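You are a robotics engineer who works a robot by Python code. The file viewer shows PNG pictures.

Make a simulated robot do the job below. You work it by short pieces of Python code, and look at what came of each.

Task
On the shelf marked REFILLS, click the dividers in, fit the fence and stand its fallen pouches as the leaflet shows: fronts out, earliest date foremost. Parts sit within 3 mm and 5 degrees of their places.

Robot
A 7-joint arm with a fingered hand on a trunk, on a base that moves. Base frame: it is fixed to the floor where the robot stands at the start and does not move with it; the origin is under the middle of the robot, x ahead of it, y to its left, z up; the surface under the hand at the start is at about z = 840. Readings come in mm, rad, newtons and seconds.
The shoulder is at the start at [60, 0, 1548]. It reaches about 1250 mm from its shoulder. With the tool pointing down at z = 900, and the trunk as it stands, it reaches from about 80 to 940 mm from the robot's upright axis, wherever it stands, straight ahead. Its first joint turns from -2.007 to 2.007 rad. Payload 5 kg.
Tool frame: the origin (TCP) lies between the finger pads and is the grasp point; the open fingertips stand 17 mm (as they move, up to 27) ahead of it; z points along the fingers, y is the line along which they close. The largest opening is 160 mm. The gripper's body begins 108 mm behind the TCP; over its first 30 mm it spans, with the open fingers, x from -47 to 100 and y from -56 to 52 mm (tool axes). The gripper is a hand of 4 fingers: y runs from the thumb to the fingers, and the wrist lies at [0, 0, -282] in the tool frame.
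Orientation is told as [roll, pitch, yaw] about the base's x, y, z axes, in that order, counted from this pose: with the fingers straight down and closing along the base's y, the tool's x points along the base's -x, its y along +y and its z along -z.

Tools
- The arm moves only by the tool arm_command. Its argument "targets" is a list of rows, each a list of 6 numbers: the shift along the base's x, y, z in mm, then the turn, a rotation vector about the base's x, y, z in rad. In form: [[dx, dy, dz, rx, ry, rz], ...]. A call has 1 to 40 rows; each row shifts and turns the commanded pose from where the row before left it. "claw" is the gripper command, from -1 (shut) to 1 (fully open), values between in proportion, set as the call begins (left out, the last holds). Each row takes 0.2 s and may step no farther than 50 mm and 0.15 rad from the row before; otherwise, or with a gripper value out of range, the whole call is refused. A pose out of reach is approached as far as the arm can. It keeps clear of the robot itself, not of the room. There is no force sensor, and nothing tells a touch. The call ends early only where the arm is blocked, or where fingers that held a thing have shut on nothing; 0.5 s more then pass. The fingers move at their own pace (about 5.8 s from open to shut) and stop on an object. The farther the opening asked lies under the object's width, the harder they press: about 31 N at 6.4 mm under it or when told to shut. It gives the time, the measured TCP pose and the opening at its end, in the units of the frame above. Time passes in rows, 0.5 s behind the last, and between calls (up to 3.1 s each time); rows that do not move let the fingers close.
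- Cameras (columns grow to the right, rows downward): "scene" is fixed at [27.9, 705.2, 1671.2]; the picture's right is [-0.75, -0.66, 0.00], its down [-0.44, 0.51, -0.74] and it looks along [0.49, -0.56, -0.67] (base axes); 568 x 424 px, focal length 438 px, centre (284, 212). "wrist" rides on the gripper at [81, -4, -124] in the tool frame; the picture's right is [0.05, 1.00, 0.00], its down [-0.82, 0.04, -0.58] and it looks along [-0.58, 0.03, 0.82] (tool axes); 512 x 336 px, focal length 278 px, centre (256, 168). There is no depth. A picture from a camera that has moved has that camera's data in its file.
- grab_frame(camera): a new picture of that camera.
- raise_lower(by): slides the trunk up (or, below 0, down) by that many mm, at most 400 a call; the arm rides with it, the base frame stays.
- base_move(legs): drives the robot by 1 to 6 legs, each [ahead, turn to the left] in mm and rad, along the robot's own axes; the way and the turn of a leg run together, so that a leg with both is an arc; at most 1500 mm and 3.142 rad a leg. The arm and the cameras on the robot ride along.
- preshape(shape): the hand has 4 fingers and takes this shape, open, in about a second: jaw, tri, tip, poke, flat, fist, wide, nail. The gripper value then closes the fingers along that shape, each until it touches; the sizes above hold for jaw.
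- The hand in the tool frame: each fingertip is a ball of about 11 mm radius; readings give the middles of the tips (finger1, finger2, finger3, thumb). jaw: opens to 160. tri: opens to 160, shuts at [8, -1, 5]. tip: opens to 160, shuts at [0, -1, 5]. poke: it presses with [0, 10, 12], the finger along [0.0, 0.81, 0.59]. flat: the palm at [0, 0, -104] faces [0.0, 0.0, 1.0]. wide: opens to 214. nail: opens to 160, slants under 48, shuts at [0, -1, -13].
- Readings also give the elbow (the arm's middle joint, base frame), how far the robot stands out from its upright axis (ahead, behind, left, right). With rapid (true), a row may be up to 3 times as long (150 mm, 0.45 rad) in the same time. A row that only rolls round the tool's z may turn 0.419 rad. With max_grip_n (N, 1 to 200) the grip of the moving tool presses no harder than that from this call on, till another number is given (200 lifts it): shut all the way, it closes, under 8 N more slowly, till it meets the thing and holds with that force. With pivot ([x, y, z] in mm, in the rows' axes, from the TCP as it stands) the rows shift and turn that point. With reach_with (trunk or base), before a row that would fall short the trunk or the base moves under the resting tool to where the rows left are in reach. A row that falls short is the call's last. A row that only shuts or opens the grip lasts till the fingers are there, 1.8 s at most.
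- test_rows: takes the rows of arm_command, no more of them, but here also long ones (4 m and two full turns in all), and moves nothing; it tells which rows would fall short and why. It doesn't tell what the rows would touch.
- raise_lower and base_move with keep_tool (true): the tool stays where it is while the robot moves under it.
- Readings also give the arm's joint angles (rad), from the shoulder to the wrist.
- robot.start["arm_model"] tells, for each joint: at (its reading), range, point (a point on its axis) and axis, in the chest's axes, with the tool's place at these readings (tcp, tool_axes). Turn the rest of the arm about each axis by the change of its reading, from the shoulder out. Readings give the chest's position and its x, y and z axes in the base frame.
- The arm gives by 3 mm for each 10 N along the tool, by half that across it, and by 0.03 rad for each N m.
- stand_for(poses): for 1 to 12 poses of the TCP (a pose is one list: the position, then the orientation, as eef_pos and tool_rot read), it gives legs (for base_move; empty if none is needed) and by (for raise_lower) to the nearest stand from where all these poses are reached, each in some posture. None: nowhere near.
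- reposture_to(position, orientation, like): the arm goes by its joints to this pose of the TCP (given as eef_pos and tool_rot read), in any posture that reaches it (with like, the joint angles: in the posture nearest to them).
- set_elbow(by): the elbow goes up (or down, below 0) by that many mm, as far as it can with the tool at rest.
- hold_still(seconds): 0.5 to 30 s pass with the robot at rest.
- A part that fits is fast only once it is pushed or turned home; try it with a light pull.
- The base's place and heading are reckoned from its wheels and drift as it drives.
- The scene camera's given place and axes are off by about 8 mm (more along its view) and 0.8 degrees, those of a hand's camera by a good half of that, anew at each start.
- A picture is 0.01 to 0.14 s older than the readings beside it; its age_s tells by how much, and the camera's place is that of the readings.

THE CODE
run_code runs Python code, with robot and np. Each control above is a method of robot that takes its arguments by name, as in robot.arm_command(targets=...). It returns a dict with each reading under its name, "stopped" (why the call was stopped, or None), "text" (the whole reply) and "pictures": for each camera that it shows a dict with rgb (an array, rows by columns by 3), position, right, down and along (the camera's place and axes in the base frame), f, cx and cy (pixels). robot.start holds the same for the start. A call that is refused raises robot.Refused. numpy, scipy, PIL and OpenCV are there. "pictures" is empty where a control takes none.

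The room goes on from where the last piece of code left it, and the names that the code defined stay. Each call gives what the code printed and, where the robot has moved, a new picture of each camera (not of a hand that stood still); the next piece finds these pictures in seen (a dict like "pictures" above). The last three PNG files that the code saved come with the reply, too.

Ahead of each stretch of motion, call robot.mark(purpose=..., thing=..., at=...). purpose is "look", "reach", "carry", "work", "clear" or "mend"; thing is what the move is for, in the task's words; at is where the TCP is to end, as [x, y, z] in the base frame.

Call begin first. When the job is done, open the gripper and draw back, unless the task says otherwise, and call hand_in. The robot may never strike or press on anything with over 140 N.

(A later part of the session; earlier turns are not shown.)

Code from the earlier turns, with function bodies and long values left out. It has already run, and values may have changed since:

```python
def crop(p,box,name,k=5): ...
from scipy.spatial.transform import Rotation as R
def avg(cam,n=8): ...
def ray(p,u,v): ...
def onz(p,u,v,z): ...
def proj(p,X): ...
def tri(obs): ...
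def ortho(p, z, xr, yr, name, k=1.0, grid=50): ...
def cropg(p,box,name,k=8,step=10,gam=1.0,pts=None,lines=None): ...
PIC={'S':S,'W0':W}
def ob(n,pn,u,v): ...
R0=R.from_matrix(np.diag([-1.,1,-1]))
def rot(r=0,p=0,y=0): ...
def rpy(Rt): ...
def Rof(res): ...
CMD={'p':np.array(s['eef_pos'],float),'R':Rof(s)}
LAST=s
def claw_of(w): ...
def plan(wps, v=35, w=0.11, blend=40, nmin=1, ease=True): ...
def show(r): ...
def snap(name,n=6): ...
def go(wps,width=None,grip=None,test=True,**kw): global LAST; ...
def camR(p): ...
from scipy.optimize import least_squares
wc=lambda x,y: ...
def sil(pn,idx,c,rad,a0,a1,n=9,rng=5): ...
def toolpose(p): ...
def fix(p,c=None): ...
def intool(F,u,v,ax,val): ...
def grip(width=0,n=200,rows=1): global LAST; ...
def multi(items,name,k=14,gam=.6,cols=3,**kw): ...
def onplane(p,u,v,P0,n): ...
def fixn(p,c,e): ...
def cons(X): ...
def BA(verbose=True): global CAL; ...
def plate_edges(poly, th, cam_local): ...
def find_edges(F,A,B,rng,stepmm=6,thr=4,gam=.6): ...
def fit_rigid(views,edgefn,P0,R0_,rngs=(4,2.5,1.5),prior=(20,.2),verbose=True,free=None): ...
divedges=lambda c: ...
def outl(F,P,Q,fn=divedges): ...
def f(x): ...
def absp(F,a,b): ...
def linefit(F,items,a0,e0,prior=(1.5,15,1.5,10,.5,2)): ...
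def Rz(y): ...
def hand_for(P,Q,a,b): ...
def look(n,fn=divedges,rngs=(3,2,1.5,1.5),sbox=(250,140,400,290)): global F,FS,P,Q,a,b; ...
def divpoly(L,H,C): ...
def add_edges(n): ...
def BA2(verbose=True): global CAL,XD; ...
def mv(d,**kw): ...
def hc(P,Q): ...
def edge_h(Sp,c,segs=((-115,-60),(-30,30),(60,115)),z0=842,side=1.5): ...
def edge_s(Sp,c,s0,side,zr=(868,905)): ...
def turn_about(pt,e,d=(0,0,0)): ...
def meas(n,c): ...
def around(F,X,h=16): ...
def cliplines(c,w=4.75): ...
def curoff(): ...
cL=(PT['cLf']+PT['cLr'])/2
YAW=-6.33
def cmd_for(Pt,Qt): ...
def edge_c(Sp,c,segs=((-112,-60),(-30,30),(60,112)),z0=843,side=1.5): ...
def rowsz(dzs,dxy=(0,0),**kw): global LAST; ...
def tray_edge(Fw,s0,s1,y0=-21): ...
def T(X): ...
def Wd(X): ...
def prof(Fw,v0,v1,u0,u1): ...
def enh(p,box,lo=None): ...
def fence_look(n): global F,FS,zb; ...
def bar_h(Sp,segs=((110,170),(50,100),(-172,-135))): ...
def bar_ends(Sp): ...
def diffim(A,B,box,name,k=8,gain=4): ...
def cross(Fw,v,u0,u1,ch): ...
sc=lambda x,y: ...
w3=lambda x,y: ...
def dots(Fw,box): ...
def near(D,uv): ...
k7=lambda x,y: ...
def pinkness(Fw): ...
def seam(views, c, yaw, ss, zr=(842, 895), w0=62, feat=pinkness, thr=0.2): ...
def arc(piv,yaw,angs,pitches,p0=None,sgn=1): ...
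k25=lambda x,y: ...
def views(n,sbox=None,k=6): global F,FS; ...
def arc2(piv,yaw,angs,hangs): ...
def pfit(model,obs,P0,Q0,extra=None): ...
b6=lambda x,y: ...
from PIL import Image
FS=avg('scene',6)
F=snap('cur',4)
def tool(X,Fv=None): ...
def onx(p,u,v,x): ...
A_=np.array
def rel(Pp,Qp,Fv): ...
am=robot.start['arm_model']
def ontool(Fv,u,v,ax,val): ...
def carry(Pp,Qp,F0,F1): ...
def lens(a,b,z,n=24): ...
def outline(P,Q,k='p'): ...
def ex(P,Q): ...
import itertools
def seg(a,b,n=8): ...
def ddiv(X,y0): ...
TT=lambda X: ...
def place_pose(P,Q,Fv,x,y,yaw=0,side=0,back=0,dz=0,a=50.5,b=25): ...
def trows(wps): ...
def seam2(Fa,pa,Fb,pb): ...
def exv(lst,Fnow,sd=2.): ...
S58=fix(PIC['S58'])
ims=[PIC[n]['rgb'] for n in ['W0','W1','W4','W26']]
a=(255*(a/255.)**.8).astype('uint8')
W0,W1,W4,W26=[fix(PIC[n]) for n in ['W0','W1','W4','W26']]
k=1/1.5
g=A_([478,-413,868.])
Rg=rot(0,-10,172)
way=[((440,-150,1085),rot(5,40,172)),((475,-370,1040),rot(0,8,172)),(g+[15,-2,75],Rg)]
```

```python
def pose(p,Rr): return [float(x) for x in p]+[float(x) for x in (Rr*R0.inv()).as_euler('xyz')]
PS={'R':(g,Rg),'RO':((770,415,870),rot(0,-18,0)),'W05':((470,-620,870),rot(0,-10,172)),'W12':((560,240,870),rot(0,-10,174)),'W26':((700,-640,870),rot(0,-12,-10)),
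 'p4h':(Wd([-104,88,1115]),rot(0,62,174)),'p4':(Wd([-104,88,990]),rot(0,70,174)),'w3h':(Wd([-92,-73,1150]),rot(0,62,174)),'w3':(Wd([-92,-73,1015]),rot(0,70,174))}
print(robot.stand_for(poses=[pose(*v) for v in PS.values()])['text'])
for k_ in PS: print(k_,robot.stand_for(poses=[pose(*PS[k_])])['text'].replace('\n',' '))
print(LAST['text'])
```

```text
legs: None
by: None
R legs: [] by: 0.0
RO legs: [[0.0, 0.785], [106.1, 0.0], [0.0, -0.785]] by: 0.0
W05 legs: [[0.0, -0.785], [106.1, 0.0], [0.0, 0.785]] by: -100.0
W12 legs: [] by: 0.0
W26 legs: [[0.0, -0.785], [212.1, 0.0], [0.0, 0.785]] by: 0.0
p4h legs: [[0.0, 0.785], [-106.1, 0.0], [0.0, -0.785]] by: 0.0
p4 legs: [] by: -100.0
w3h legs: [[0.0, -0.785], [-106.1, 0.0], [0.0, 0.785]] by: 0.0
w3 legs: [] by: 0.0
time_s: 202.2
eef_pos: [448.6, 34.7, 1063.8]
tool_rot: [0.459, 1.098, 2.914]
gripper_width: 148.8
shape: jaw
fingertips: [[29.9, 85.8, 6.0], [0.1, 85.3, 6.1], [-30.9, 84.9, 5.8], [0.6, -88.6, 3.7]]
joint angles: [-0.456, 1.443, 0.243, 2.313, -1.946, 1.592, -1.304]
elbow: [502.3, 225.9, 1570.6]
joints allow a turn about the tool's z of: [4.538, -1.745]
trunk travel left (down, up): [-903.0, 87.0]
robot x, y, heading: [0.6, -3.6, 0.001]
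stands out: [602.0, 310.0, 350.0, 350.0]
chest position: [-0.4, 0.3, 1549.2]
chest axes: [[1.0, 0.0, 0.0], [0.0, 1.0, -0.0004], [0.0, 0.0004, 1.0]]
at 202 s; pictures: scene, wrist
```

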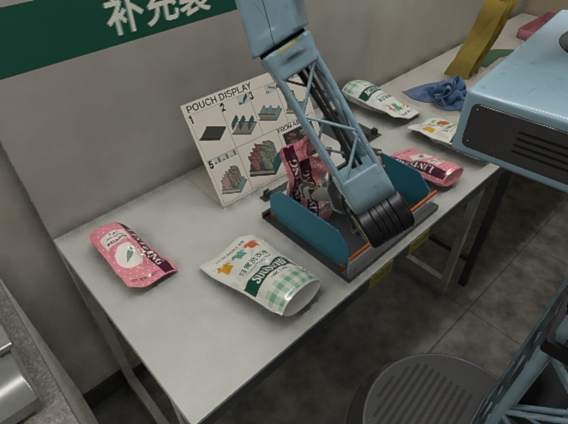

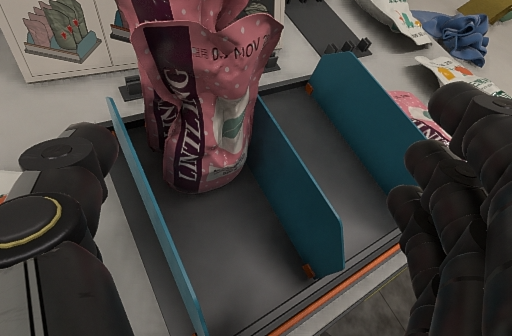

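```python
r=robot.raise_lower(by=80);LAST=r;show(r);CMD['p']=CMD['p']+[0,0,80]
way=[((450,-150,1100),rot(5,35,172)),((475,-370,1040),rot(0,8,172)),(g+[15,-2,75],Rg)]
t=trows(way+[(g,Rg),(g+[-50,0,150],rot(0,40,173)),(Wd([-60,-100,1125]),rot(0,58,174)),(Wd([-35,88,1115]),rot(0,62,174)),(Wd([-35,88,990]),None)])
go(way,width=142,v=42,w=.13)
views('68')
```

```text
t 203.7 pos [449.1, 33.7, 1144.4] rpy [ 26.36  62.91 166.96] w 148.8 stop None
   cmd [ 450.2    34.57 1066.23] [ 26.58  63.01 167.06] q [-0.454, 1.44, 0.243, 2.314, -1.944, 1.592, -1.304] elbow [506.5, 227.4, 1648.4] chest [0.6, -0.1, 1626.9]
would fall short: row 1, 2, 3, 4, 5, 6 (row 1: joint 5 at its end (1 is at the shoulder); short by 52.0 mm and 0.192 rad; another posture of the arm reaches the last pose; with reach_with the robot looks for a place from which the rows are in reach)
fingertips at the last pose, as now bent (base frame): [[480.0, -84.0, 1011.0], [466.0, -81.0, 985.0], [452.0, -80.0, 958.0], [483.0, 91.0, 986.0]]
TEST: would fall short: row 5, 6, 7, 8, 9, 10, 11, 12, 13, 14, 15 (row 5: joint 5 at its end (1 is at the shoulder); short by 18.0 mm and 0.052 rad; another posture of the arm reaches the last pose; with reach_with the robot looks for a place from which the rows are in reach)
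fingertips at the last pose, as now bent (base frame): [[509.0, -504.0, 929.0], [480.0, -499.0, 935.0], [450.0, -495.0, 940.0], [504.0, -328.0, 937.0]]
Traceback (most recent call last):
  File "code115", line 4, in <module>
    go(way,width=142,v=42,w=.13)
    ~~^^^^^^^^^^^^^^^^^^^^^^^^^^
  File "code6", line 8, in go
    if not t['text'].startswith('every row is in reach'): print('TEST:',t['text']); raise RuntimeError('falls short')
                                                                                    ^^^^^^^^^^^^^^^^^^^^^^^^^^^^^^^^^
RuntimeError: falls short
at 204 s; pictures: scene, wrist
```

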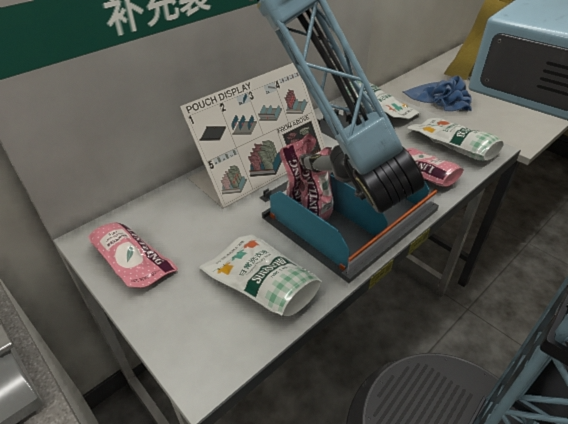

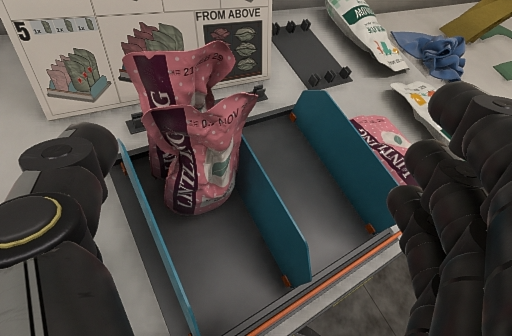

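```python
AP=A_(am['point']);AX=A_(am['axis']);AQ=A_(am['at']);AR=A_(am['range']);AT=A_(am['tcp']);AM=A_(am['tool_axes']).T
def fk(q,ch=None):
    ch=A_(LAST['chest position']) if ch is None else A_(ch)
    pts=np.vstack([AP,AT]).copy();M=R.from_matrix(AM)
    for i in range(6,-1,-1):
        r=R.from_rotvec(AX[i]/np.linalg.norm(AX[i])*(q[i]-AQ[i]));pts[i+1:]=AP[i]+r.apply(pts[i+1:]-AP[i]);M=r*M
    return pts+ch,M
def ik(p,Rr,q0,ch=None,w3=8):
    def f(q):
        pts,M=fk(q,ch);return np.r_[pts[-1]-p,300*(M*Rr.inv()).as_rotvec(),w3*(q[2]-q0[2]),1*(q-q0)]
    o=least_squares(f,np.clip(q0,AR[:,0]+.01,AR[:,1]-.01),bounds=(AR[:,0],AR[:,1]));return o.x,np.linalg.norm(o.fun[:6])
qn=A_(LAST['joint angles']);print(fk(qn)[0][-1],LAST['eef_pos'])
q0=A_([.5,1.4,0,1.6,0,.2,1.])
for k_ in PS:
    q,e=ik(A_(PS[k_][0],float),PS[k_][1],q0);print(k_,q,e.round(1))
ph=g+[10,0,150];qh,e=ik(ph,rot(0,-4,172),q0);print(qh,e)
for t in np.linspace(0,1,11):
    pts,M=fk(qn+t*(qh-qn));print(T(pts[-1]),(M*R0.inv()).as_euler('xyz',degrees=True))
```

```text
[ 449.68   34.57 1144.48] [449.1, 33.7, 1144.4]
R [ 0.72  1.56 -0.02  1.4  -0.22  0.34  1.21] 0.0
RO [-0.58  1.7   0.01  0.95 -0.68  0.29 -0.36] 0.0
W05 [ 0.94  1.72 -0.01  0.84 -0.18  0.71  0.92] 0.0
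W12 [-0.41  1.54 -0.    1.49  0.33  0.28  1.76] 0.0
W26 [ 0.82  2.   -0.09  0.18 -2.86 -0.77  0.8 ] 15.9
p4h [ 0.77  1.9   0.26  2.49 -0.55 -2.01  0.68] 0.1
p4 [ 0.72  2.09  0.18  2.12 -0.65 -2.01  0.81] 0.0
w3h [ 1.    1.56  0.02  2.52 -0.76 -1.74  0.87] 0.0
w3 [ 1.09  1.86  0.02  2.15 -0.91 -1.73  0.86] 0.0
[ 0.74  1.25 -0.01  1.72 -0.11  0.24  1.08] 0.002532568442879834
[ -58.91  116.09 1144.48] [ 26.43  62.93 166.96]
[ -65.41   37.48 1138.29] [  0.15  66.63 117.76]
[ -89.12  -24.   1129.93] [-29.99  62.27  64.72]
[-119.19  -64.35 1117.27] [-46.9   50.48  24.45]
[-143.8   -85.11 1099.54] [-52.72  35.22  -6.11]
[-152.96  -93.28 1077.6 ] [-52.1   19.07 -33.07]
[-141.01  -99.82 1053.84] [-46.73   4.   -60.06]
[-108.18 -117.26 1031.85] [-36.95  -7.81 -89.4 ]
[ -60.88 -156.76 1015.86] [ -23.63  -13.83 -121.82]
[ -10.56 -225.45 1010.09] [  -9.89  -12.34 -155.57]
[  28.52 -324.52 1018.  ] [ -0.  -4. 172.]
at 204 s; pictures: none, as the robot has not moved
```

```python
ph=g+[10,15,225];qh,e=ik(ph,rot(0,-4,172),q0)
lo=[]
for t in np.linspace(0,1,21):
    pts,M=fk(qn+t*(qh-qn));H=TT(pts[-1]+M.apply(A_(list(itertools.product((-45,45),(-100,100),(17,)))+[(100,0,-135)])));lo.append((H[:,2].min().round(),H[:,0].max().round()))
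print(lo)
r=robot.reposture_to(position=[float(x) for x in ph],orientation=pose(ph,rot(0,-4,172))[3:],like=[float(x) for x in qh]);LAST=r;CMD['p']=ph;CMD['R']=rot(0,-4,172);show(r)
t=trows([(g,Rg),(g+[-50,0,150],rot(0,40,173)),(Wd([-60,-100,1125]),rot(0,58,174)),(Wd([-35,88,1115]),rot(0,62,174)),(Wd([-35,88,990]),rot(0,70,174))])
go([(g+[15,-2,75],Rg)],width=142,v=35,w=.13)
views('68')
```

```text
[(np.float64(1077.0), np.float64(24.0)), (np.float64(1087.0), np.float64(37.0)), (np.float64(1098.0), np.float64(38.0)), (np.float64(1086.0), np.float64(28.0)), (np.float64(1075.0), np.float64(22.0)), (np.float64(1062.0), np.float64(11.0)), (np.float64(1051.0), np.float64(-8.0)), (np.float64(1039.0), np.float64(-32.0)), (np.float64(1030.0), np.float64(-62.0)), (np.float64(1021.0), np.float64(-93.0)), (np.float64(1016.0), np.float64(-116.0)), (np.float64(1012.0), np.float64(-93.0)), (np.float64(1012.0), np.float64(-71.0)), (np.float64(1008.0), np.float64(-50.0)), (np.float64(1004.0), np.float64(-32.0)), (np.float64(1005.0), np.float64(-1.0)), (np.float64(1011.0), np.float64(40.0)), (np.float64(1021.0), np.float64(77.0)), (np.float64(1035.0), np.float64(107.0)), (np.float64(1052.0), np.float64(128.0)), (np.float64(1073.0), np.float64(136.0))]
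t 209.5 pos [488.1, -397.7, 1092.3] rpy [  0.06  -3.9  172.12] w 148.8 stop None
   cmd [ 488. -398. 1093.] [  0.  -4. 172.] q [0.705, 1.1, -0.03, 1.84, -0.051, 0.26, 1.038] elbow [410.8, -301.9, 1816.2] chest [-0.4, -0.5, 1629.1]
would fall short: row 5 (row 5: the arm would meet the robot's body; short by 29.0 mm and 0.035 rad; another posture of the arm reaches the last pose; with reach_with the robot looks for a place from which the rows are in reach)
fingertips at the last pose, as now bent (base frame): [[477.0, -83.0, 1016.0], [467.0, -81.0, 988.0], [457.0, -80.0, 960.0], [483.0, 91.0, 989.0]]
t 211.2 pos [493.0, -415.2, 942.3] rpy [  0.   -10.08 171.94] w 141.7 stop None
   cmd [ 493. -415.  943.] [  0. -10. 172.] q [0.667, 1.424, -0.07, 1.501, -0.059, 0.368, 1.087] elbow [452.3, -312.5, 1660.5] chest [-0.2, -0.5, 1629.3]
tcp [ 495.1  -415.58  941.03] [  35.86 -326.3   941.03] sd 1.9106384429791172
at 211 s; pictures: scene, wrist, b.png, a.png
```

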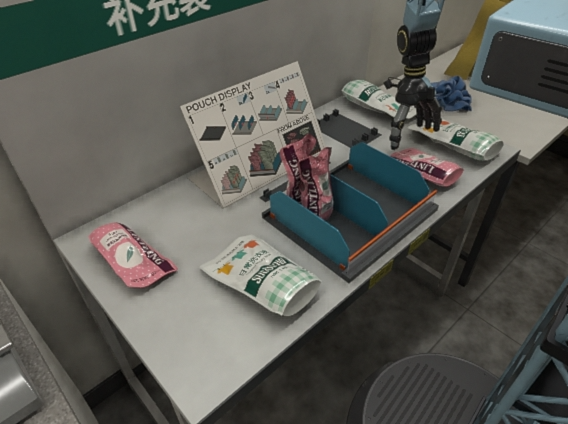

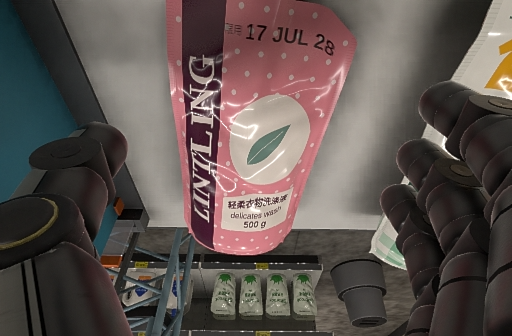

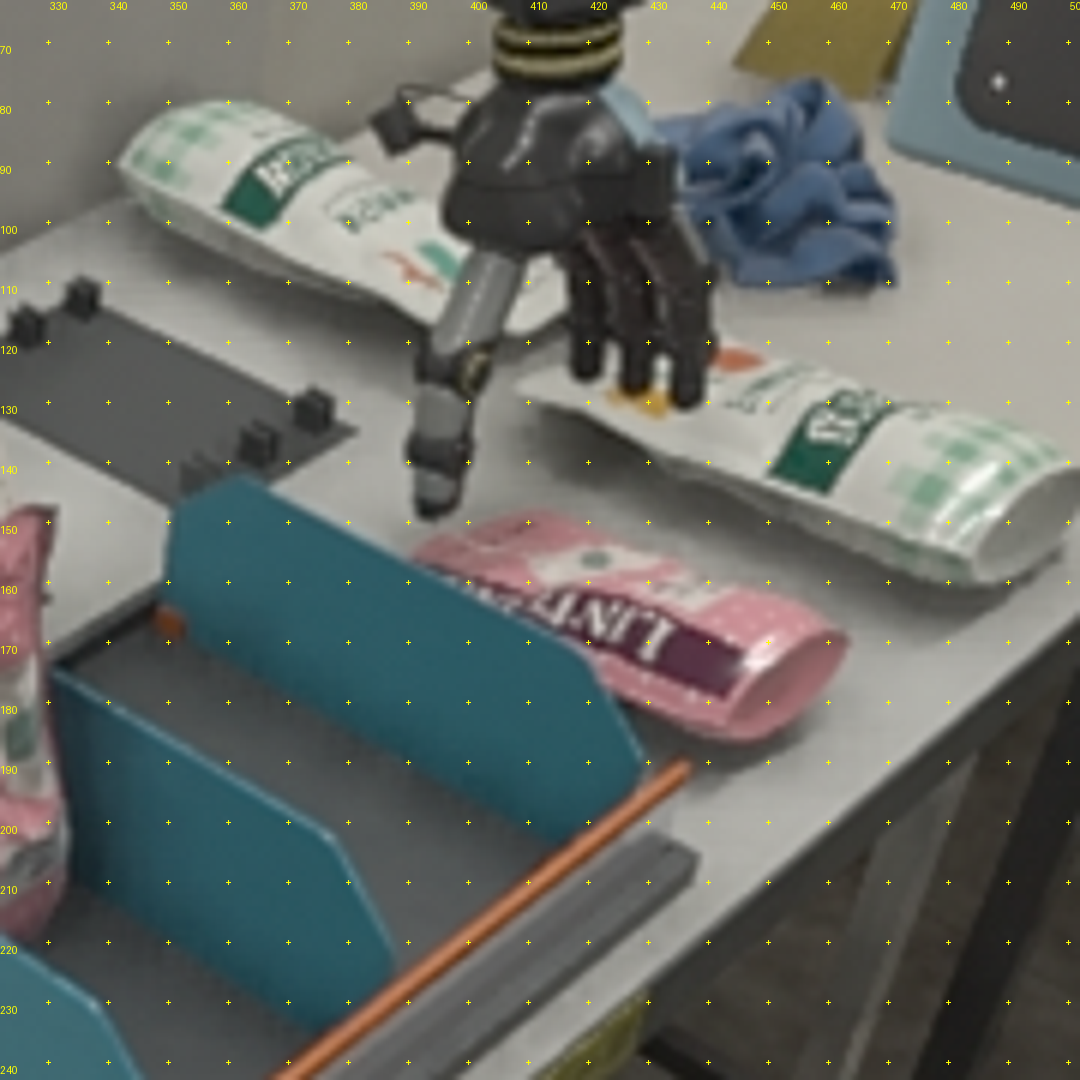

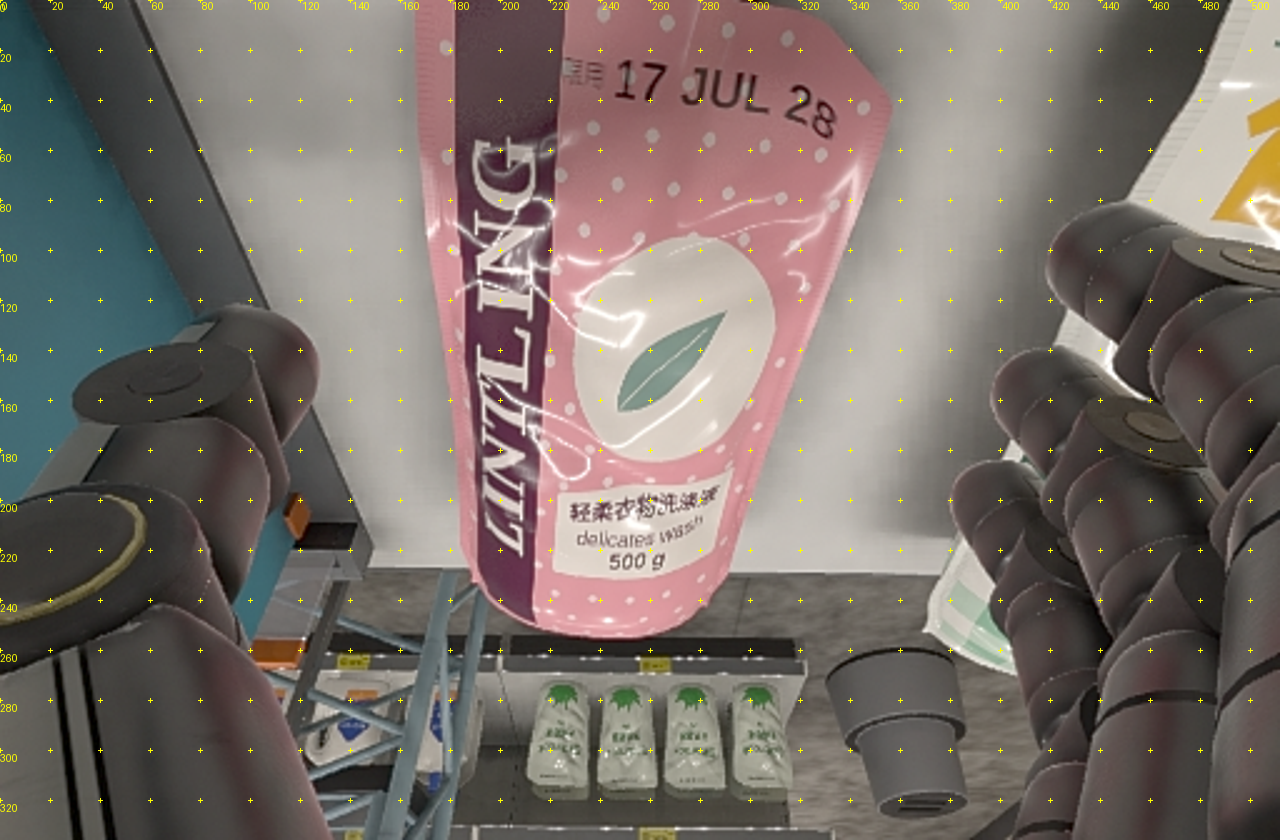

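```python
F68=F;S68=FS
def tq(wps):
    p,q=CMD['p'],CMD['R'];rows=[]
    for a,b in wps:
        b=q if b is None else b;a=A_(a,float);rows.append([float(x) for x in np.r_[a-p,(b*q.inv()).as_rotvec()]]);p,q=a,b
    t=robot.test_rows(targets=rows)['text'];return 'ok' if t.startswith('every') else t[18:110]
for nm,x,y,zh,zf in [('p3',-30,88,1112,988),('p4',-102,88,1075,988),('w1',90,-73,1145,1015),('w2',0,-73,1145,1015),('w3',-92,-73,1145,1015)]:
    for pt,yw in [(55,174),(65,174),(75,174),(65,154),(65,194)]:
        print(nm,pt,yw,tq([(g,Rg),(g+[-50,0,150],rot(0,40,173)),(Wd([x,y,zh]),rot(0,pt,yw)),(Wd([x,y,zf]),None)]))
o=seam([F68,W0],A_([480,-413,0]),-8,[-60,-30,0,20])
```

```text
p3 55 174 ok
p3 65 174 row 4 (row 4: the arm would meet the robot's body; short by 9.0 mm and 0.0 rad; another post
p3 75 174 row 3, 4 (row 3: the arm would meet the robot's body; short by 31.0 mm and 0.035 rad; the la
p3 65 154 ok
p3 65 194 ok
p4 55 174 row 4 (row 4: the arm would meet the robot's body; short by 11.0 mm and 0.0 rad; another pos
p4 65 174 row 3, 4 (row 3: the arm would meet the robot's body; short by 50.0 mm and 0.052 rad; the la
p4 75 174 row 3, 4 (row 3: the arm would meet the robot's body; short by 101.0 mm and 0.14 rad; the la
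p4 65 154 row 3, 4 (row 3: the arm would meet the robot's body; short by 106.0 mm and 0.14 rad; anothe
p4 65 194 row 4 (row 4: the arm would meet the robot's body; short by 21.0 mm and 0.0 rad; the last po
w1 55 174 ok
w1 65 174 ok
w1 75 174 ok
w1 65 154 ok
w1 65 194 ok
w2 55 174 ok
w2 65 174 ok
w2 75 174 ok
w2 65 154 ok
w2 65 194 ok
w3 55 174 ok
w3 65 174 ok
w3 75 174 row 4 (row 4: the arm would meet the robot's body; short by 11.0 mm and 0.0 rad; the last po
w3 65 154 row 4 (row 4: the arm would meet the robot's body; short by 72.0 mm and 0.0 rad; another pos
w3 65 194 ok
1 -60 [  0.1  68.7 861. ]
1 -30 [  0.1  68.7 857. ]
1 0 [  0.1  65.9 859. ]
1 20 [  0.1  66.9 852. ]
-1 -60 [  0. -51. 863.]
-1 -30 [  0.1 -55.7 856. ]
-1 0 [  0.1 -60.1 851. ]
-1 20 [  0.2 -62.8 848. ]
at 211 s; pictures: scene, wrist
```

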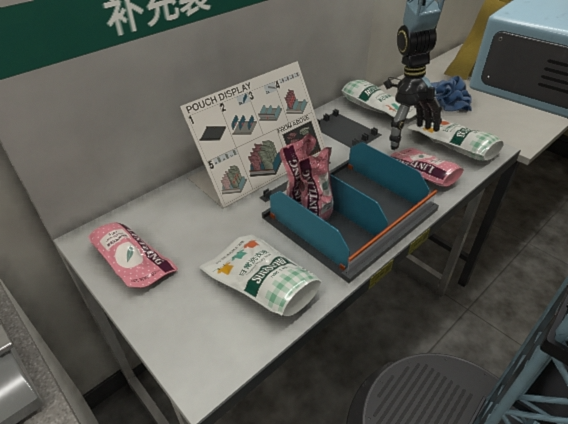

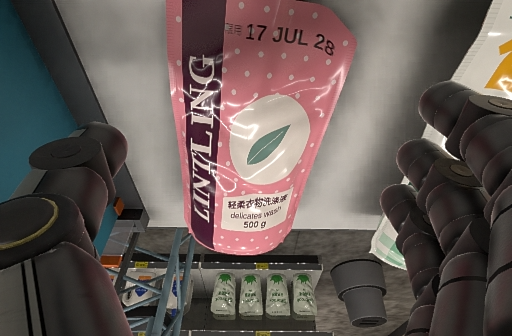

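```python
r=robot.base_move(legs=[[-80,0]],keep_tool=True);LAST=r;show(r);print(r['robot x, y, heading'],r['stopped'])
views('69')
import cv2
def drift(Fa,Fb,z=870,box=(170,0,350,240)):
    ga,gb=[cv2.cvtColor(f['rgb'],cv2.COLOR_RGB2GRAY) for f in (Fa,Fb)];m=np.zeros_like(ga);m[box[1]:box[3],box[0]:box[2]]=255
    p0=cv2.goodFeaturesToTrack(ga,80,.03,6,mask=m);p1,st,_=cv2.calcOpticalFlowPyrLK(ga,gb,p0,None)
    d=A_([onz(Fb,*(b[0]+.5),z)-onz(Fa,*(a[0]+.5),z) for a,b,s in zip(p0,p1,st) if s]);return np.median(d,0),d.std(0)
print(drift(F68,F))
for nm,x,y,zh,zf in [('p3',-30,88,1112,988),('p4',-102,88,1075,988)]:
    for pt,yw in [(55,174),(65,174),(75,174),(65,154),(65,194)]:
        print(nm,pt,yw,tq([(g,Rg),(g+[-50,0,150],rot(0,40,173)),(Wd([x,y,zh]),rot(0,pt,yw)),(Wd([x,y,zf]),None)]))
```

```text
t 213.5 pos [492.0, -415.4, 940.2] rpy [  0.06 -10.03 172.06] w 141.8 stop None
   cmd [ 493. -415.  943.] [  0. -10. 172.] q [0.6, 1.471, -0.068, 1.312, -0.026, 0.513, 1.124] elbow [391.3, -281.6, 1637.2] chest [-82.3, -1.4, 1629.0]
[-81.8, -0.4, 0.003] None
tcp [ 494.15 -415.81  941.02] [  34.94 -326.64  941.02] sd 5.370533781887523
(array([-0.62, -1.82,  0.  ]), array([0.19, 0.22, 0.  ]))
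p3 55 174 ok
p3 65 174 ok
p3 75 174 ok
p3 65 154 ok
p3 65 194 ok
p4 55 174 ok
p4 65 174 ok
p4 75 174 row 3, 4 (row 3: the arm would meet the robot's body; short by 33.0 mm and 0.052 rad; the la
p4 65 154 ok
p4 65 194 ok
at 214 s; pictures: scene, wrist, b.png, a.png
```

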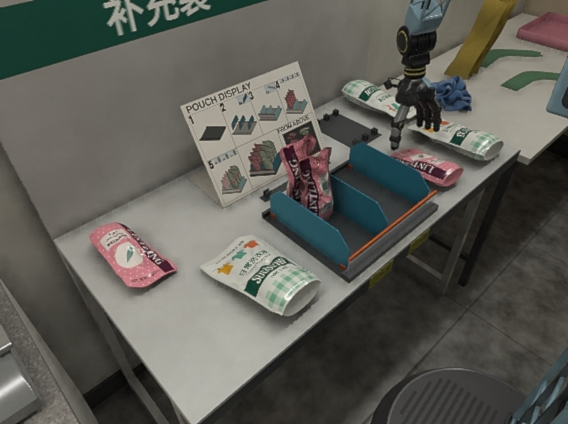

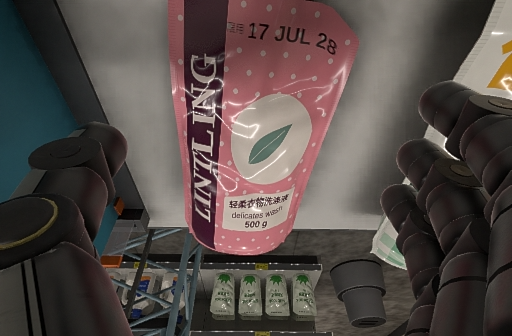

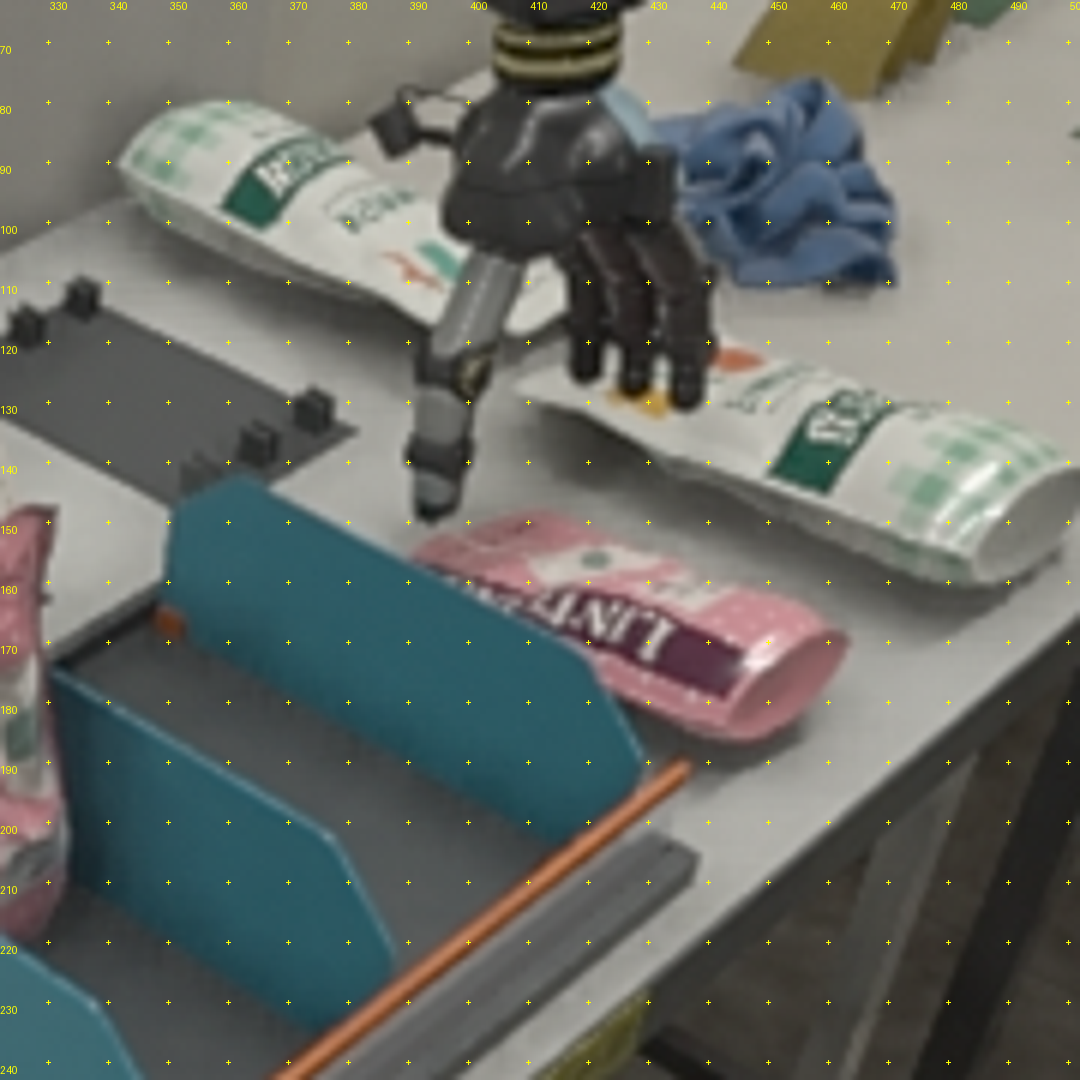

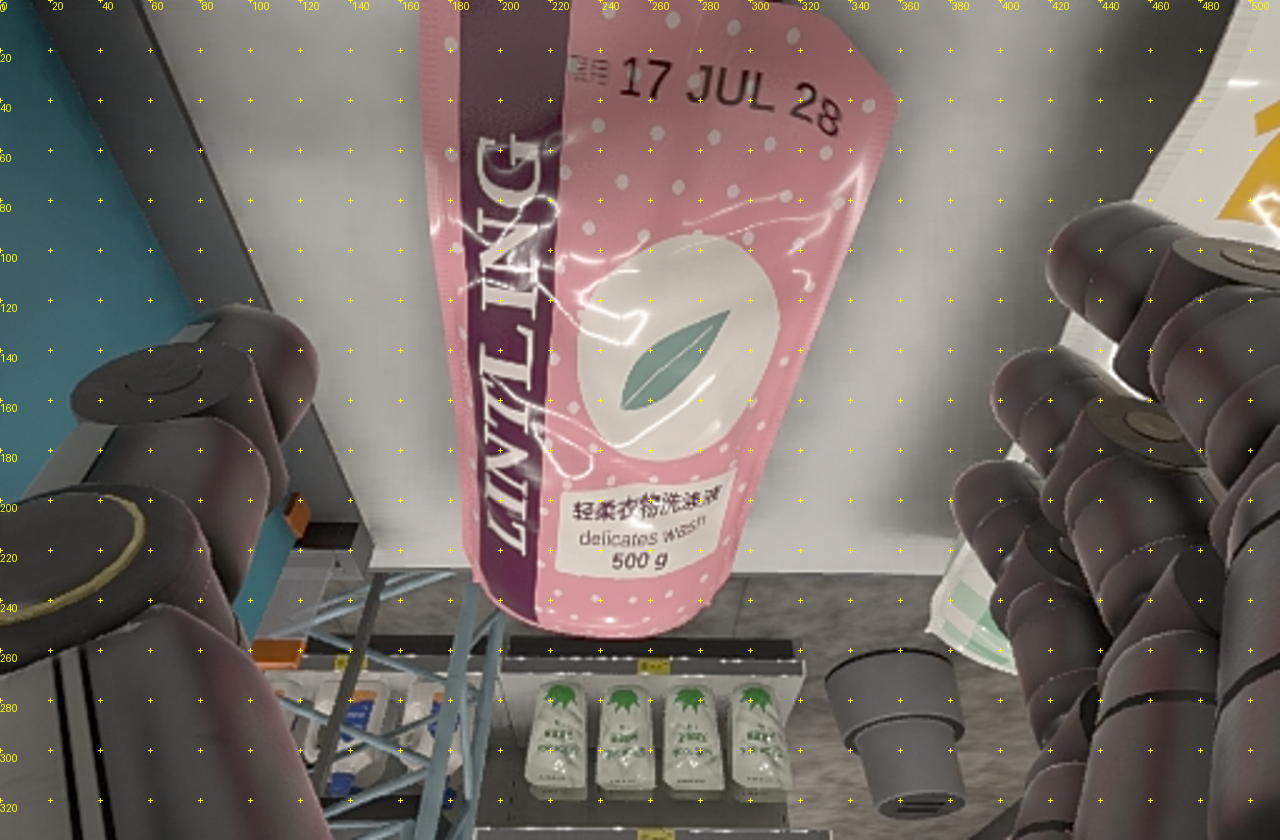

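```python
DR=A_([-.6,-1.8,0])
print(onz(F68,190,233,866),onz(F68,284,241,866))
g=A_([467,-405,864.5])+DR;Rg=rot(0,-7,167.5)
robot.mark(purpose="reach",thing="pink pouch 17 JUL 28",at=[float(x) for x in g])
go([(g+[4,0,30],Rg),(g,Rg)],v=18,w=.07)
grip(34,25,rows=3)
views('70')
```

```text
[ 314.41 -316.73  866.  ] [ 286.81 -425.87  866.  ]
t 215.3 pos [466.4, -407.9, 860.4] rpy [  0.23  -7.16 167.36] w 141.8 stop None
   cmd [ 466.4 -406.8  864.5] [  0.   -7.  167.5] q [0.632, 1.599, -0.059, 1.265, 0.019, 0.389, 1.143] elbow [378.8, -292.8, 1574.0] chest [-81.9, -0.9, 1627.2]
t 219.0 pos [466.6, -407.8, 860.4] rpy [  0.23  -6.93 167.25] w 27.6 stop None
   cmd [ 466.4 -406.8  864.5] [  0.   -7.  167.5] q [0.634, 1.599, -0.058, 1.267, 0.019, 0.387, 1.141] elbow [379.4, -295.2, 1572.2] chest [-82.1, -1.2, 1627.2]
[[29.6, 6.7, 3.1], [-0.1, 6.2, 3.2], [-29.0, 9.4, 4.7], [0.0, -32.7, 1.8]]
tcp [ 468.5  -408.08  860.59] [   8.59 -321.78  860.59] sd 4.747002647737928
at 219 s; pictures: scene, wrist, b.png, a.png
```

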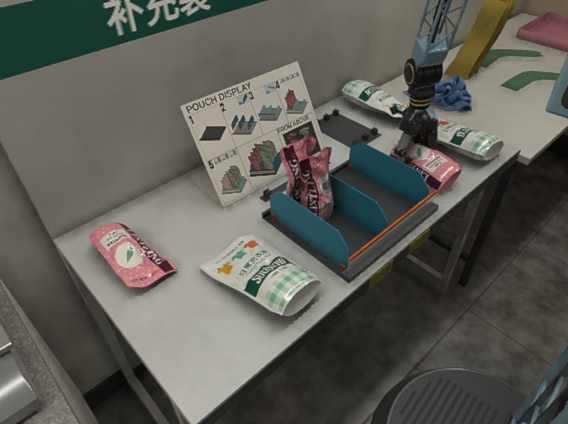

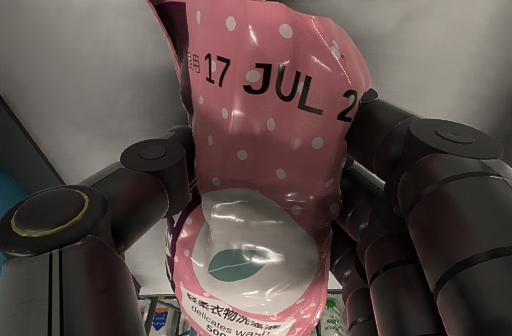

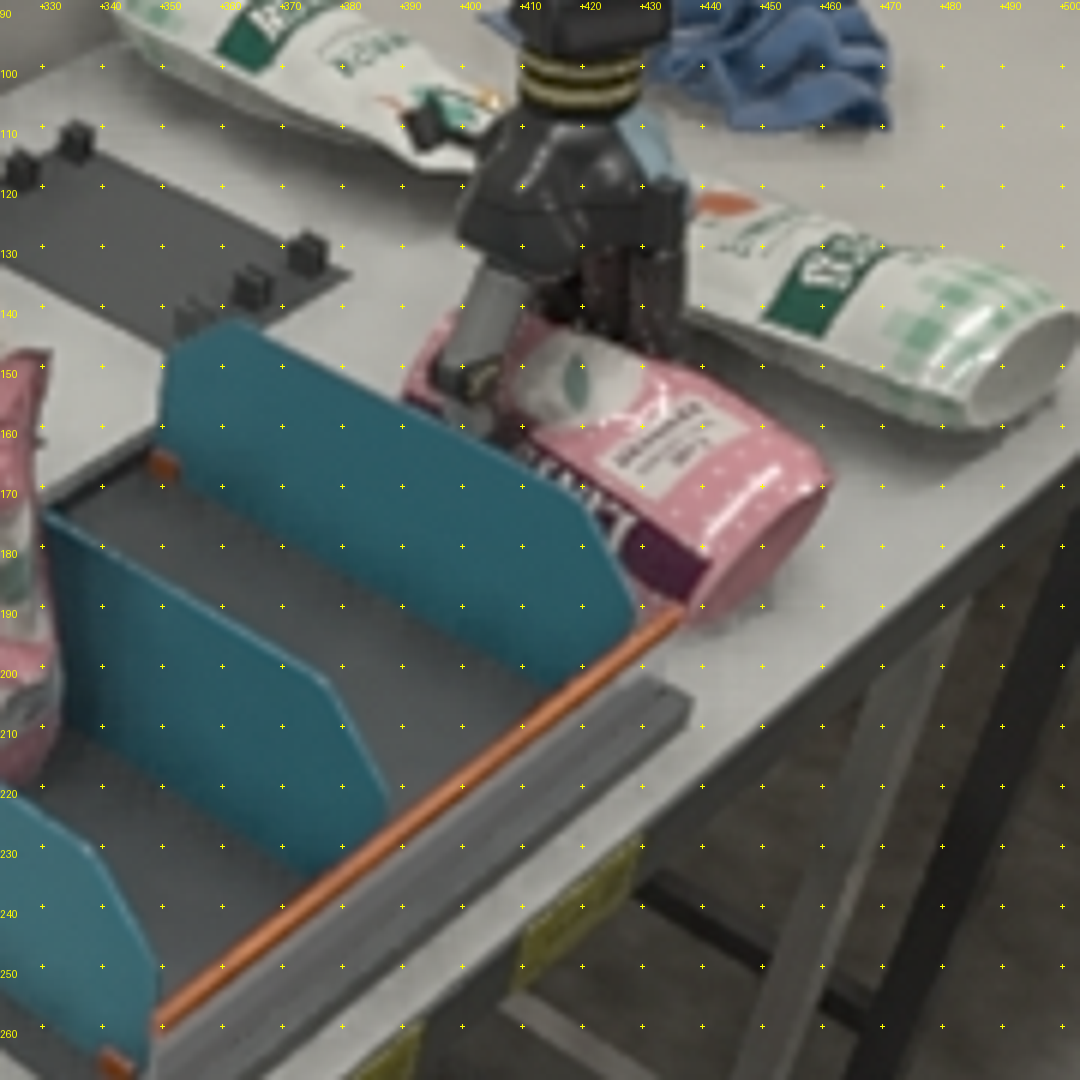

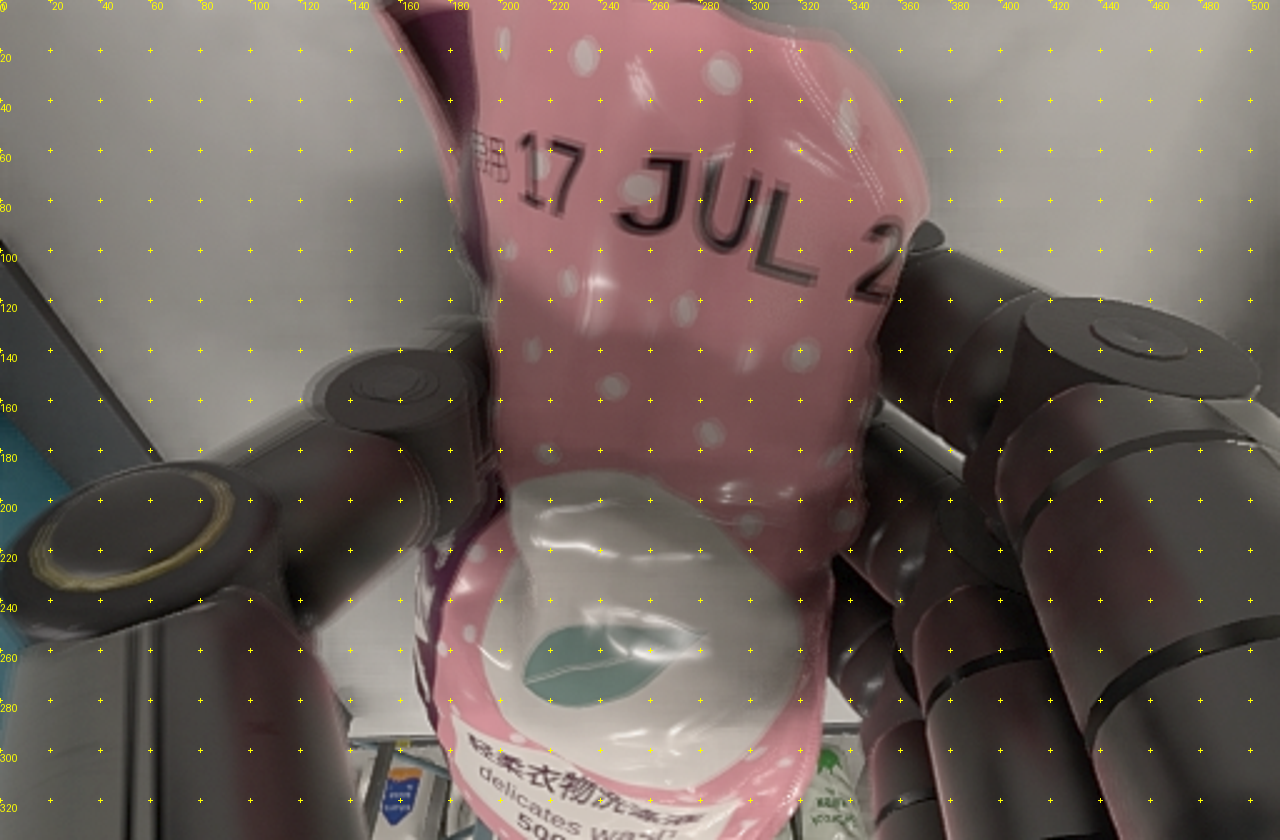

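```python
robot.mark(purpose="carry",thing="pink pouch 17 JUL 28",at=[float(x) for x in Wd([-40,88,1000])])
go([((458,-412,915),rot(0,3,168)),((425,-410,985),rot(0,25,170)),((415,-390,1100),rot(0,48,174))],v=22,w=.1)
print(LAST['fingertips'])
views('71')
```

```text
t 222.6 pos [415.0, -391.9, 1098.1] rpy [  0.06  47.67 173.84] w 34.9 stop None
   cmd [ 415. -390. 1100.] [  0.  48. 174.] q [1.475, 1.344, 0.426, 2.107, -0.67, -0.646, 0.869] elbow [45.1, -489.7, 1705.4] chest [-82.2, -1.3, 1627.7]
[[30.3, 27.2, 5.7], [-0.1, 28.0, 6.5], [-30.0, 27.2, 5.9], [0.3, -30.5, 3.8]]
tcp [ 414.31 -390.62 1096.77] [ -47.19 -310.4  1096.77] sd 3.420603998408288
at 223 s; pictures: scene, wrist, b.png, a.png
```

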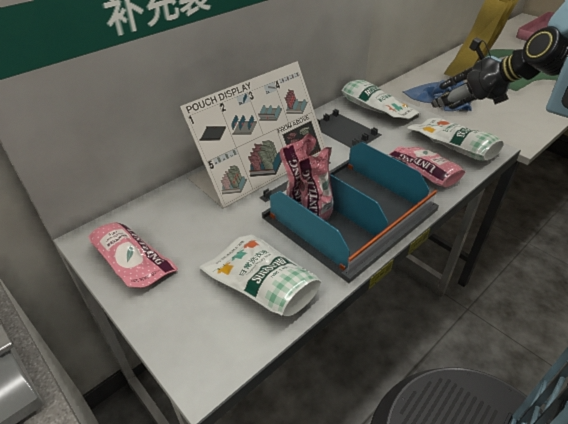

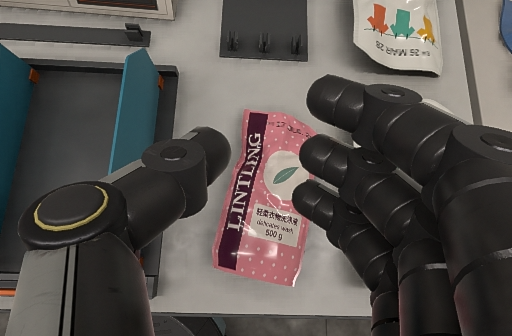

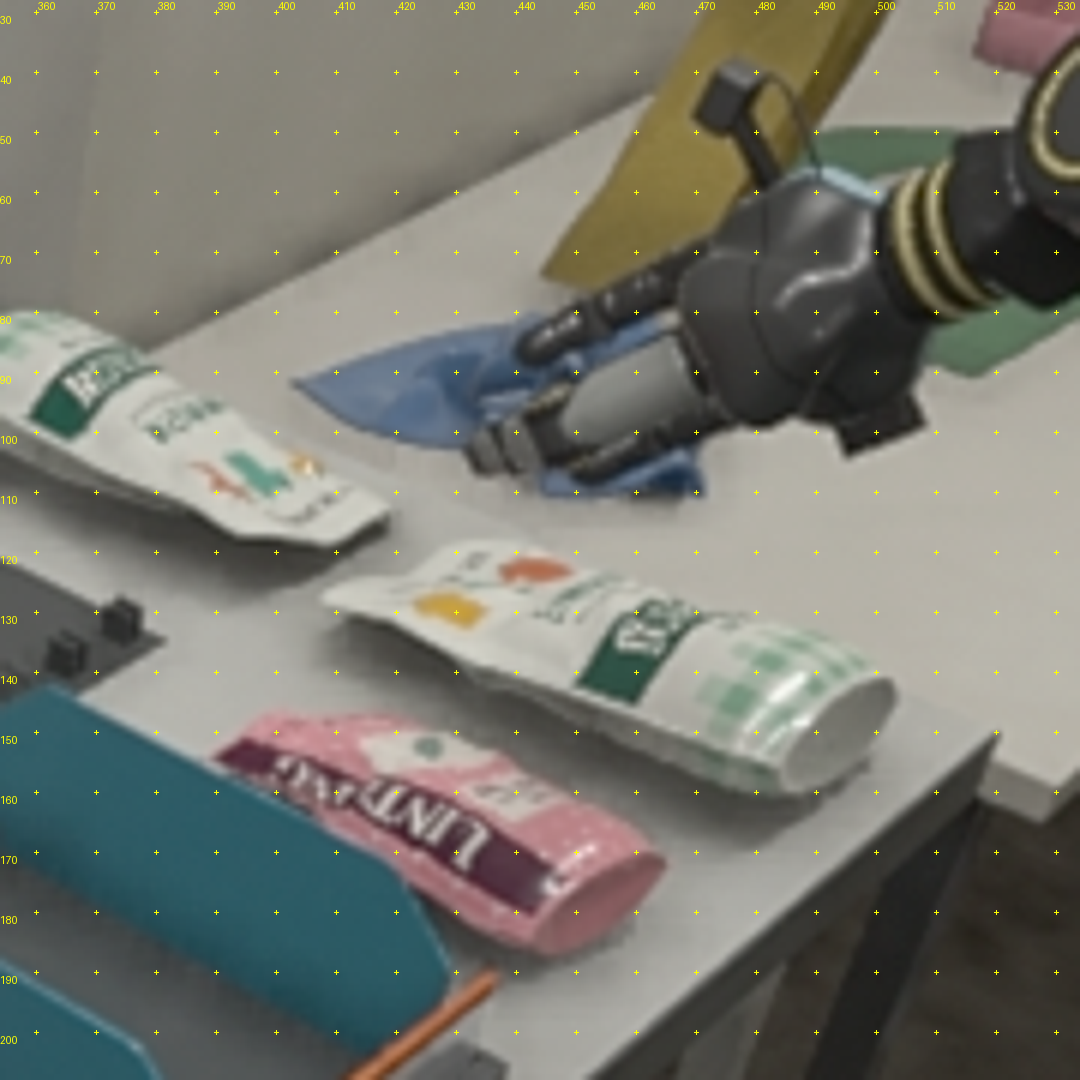

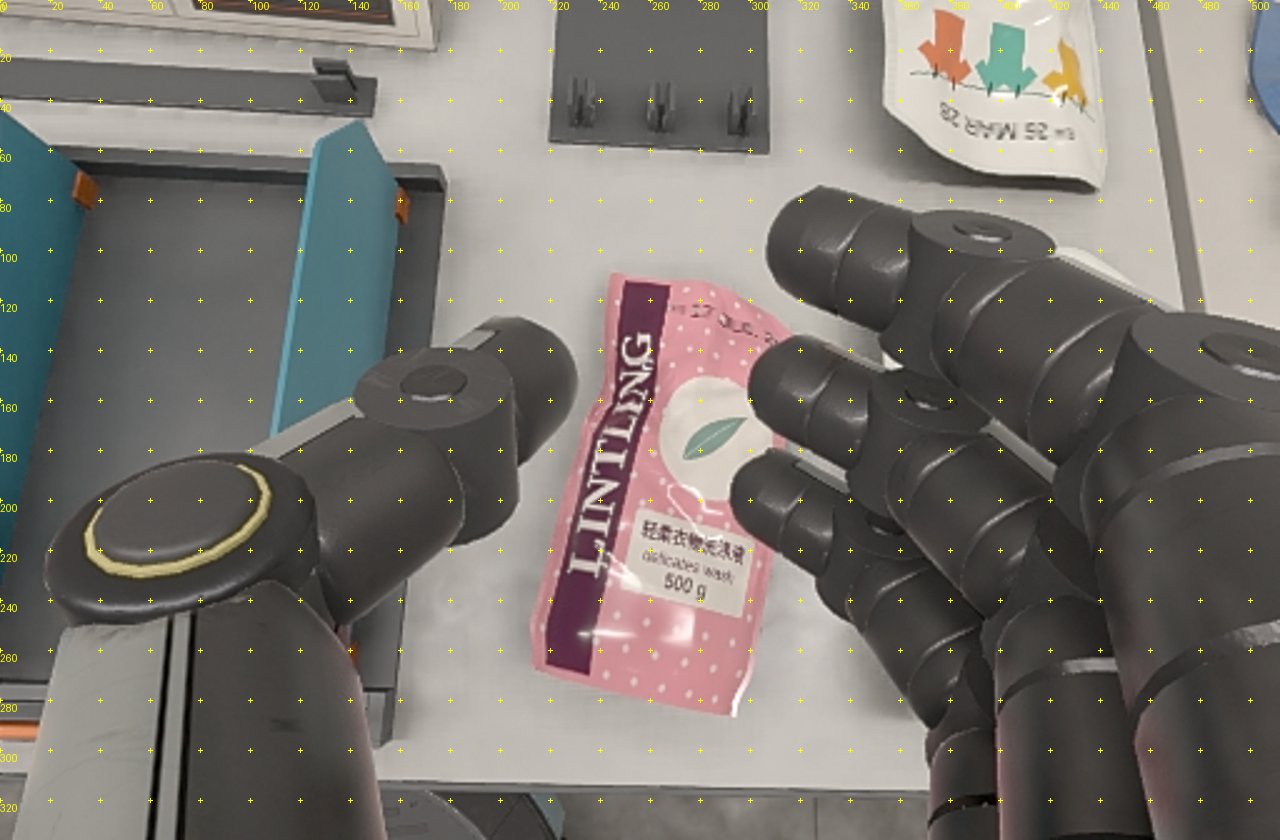

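```python
F71=F;S71=FS
XR={}
for n,a,b in [('BL',(213,267.5),(443,183.5)),('BR',(294,286),(465,171.5)),('TL',(244,109),(389.5,154.5)),('PL',(249.5,112.5),(390.3,153.7)),('PBL',(218,265.5),(443,180.5)),('leaf',(286,175),(425.5,152.3)),('L1c',(240,231),(435.3,168))]:
    XR[n],e=tri([(F,*a),(FS,*b)]);print(n,XR[n],e)
print(np.linalg.norm(XR['BL']-XR['BR']),np.linalg.norm(XR['BL']-XR['TL']))
sl=seam2(F,[(241,150),(234,170),(228,190),(220,220)],FS,[(390,155),(400,160),(412,166),(425,174),(443,183.5)])
cropg(F,(190,95,330,300),'a.png',6,gam=.8,step=10);cropg(FS,(380,135,475,195),'b.png',13,gam=.8,step=5)
```

```text
BL [ 338.69 -337.39  871.85] [array([0.5, 1.4]), array([-0.6, -0.1])]
BR [ 311.5  -432.88  872.89] [array([-0.3, -0.5]), array([ 0.3, -0. ])]
TL [ 547.24 -390.16  856.12] [array([0.6, 3.4]), array([-1.2, -0.9])]
PL [ 545.61 -397.56  853.76] [array([0.2, 1.3]), array([-0.5, -0.4])]
PBL [ 341.98 -343.74  877.23] [array([0.2, 0.6]), array([-0.3, -0.1])]
leaf [ 445.89 -436.39  881.37] [array([0.1, 0.3]), array([-0.1, -0.1])]
L1c [ 381.37 -372.49  886.99] [array([-0.2, -0.4]), array([0.2, 0. ])]
99.29143533354488 215.70176857856114
(241, 150) [ 490.96 -381.12  856.69] [0. 0.]
(234, 170) [ 461.68 -369.71  863.31] [-0. -0.]
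(228, 190) [ 434.67 -360.24  867.06] [-0.  -0.1]
(220, 220) [ 396.79 -348.03  870.21] [-0.1 -0.2]
at 223 s; pictures: a.png, b.png
```

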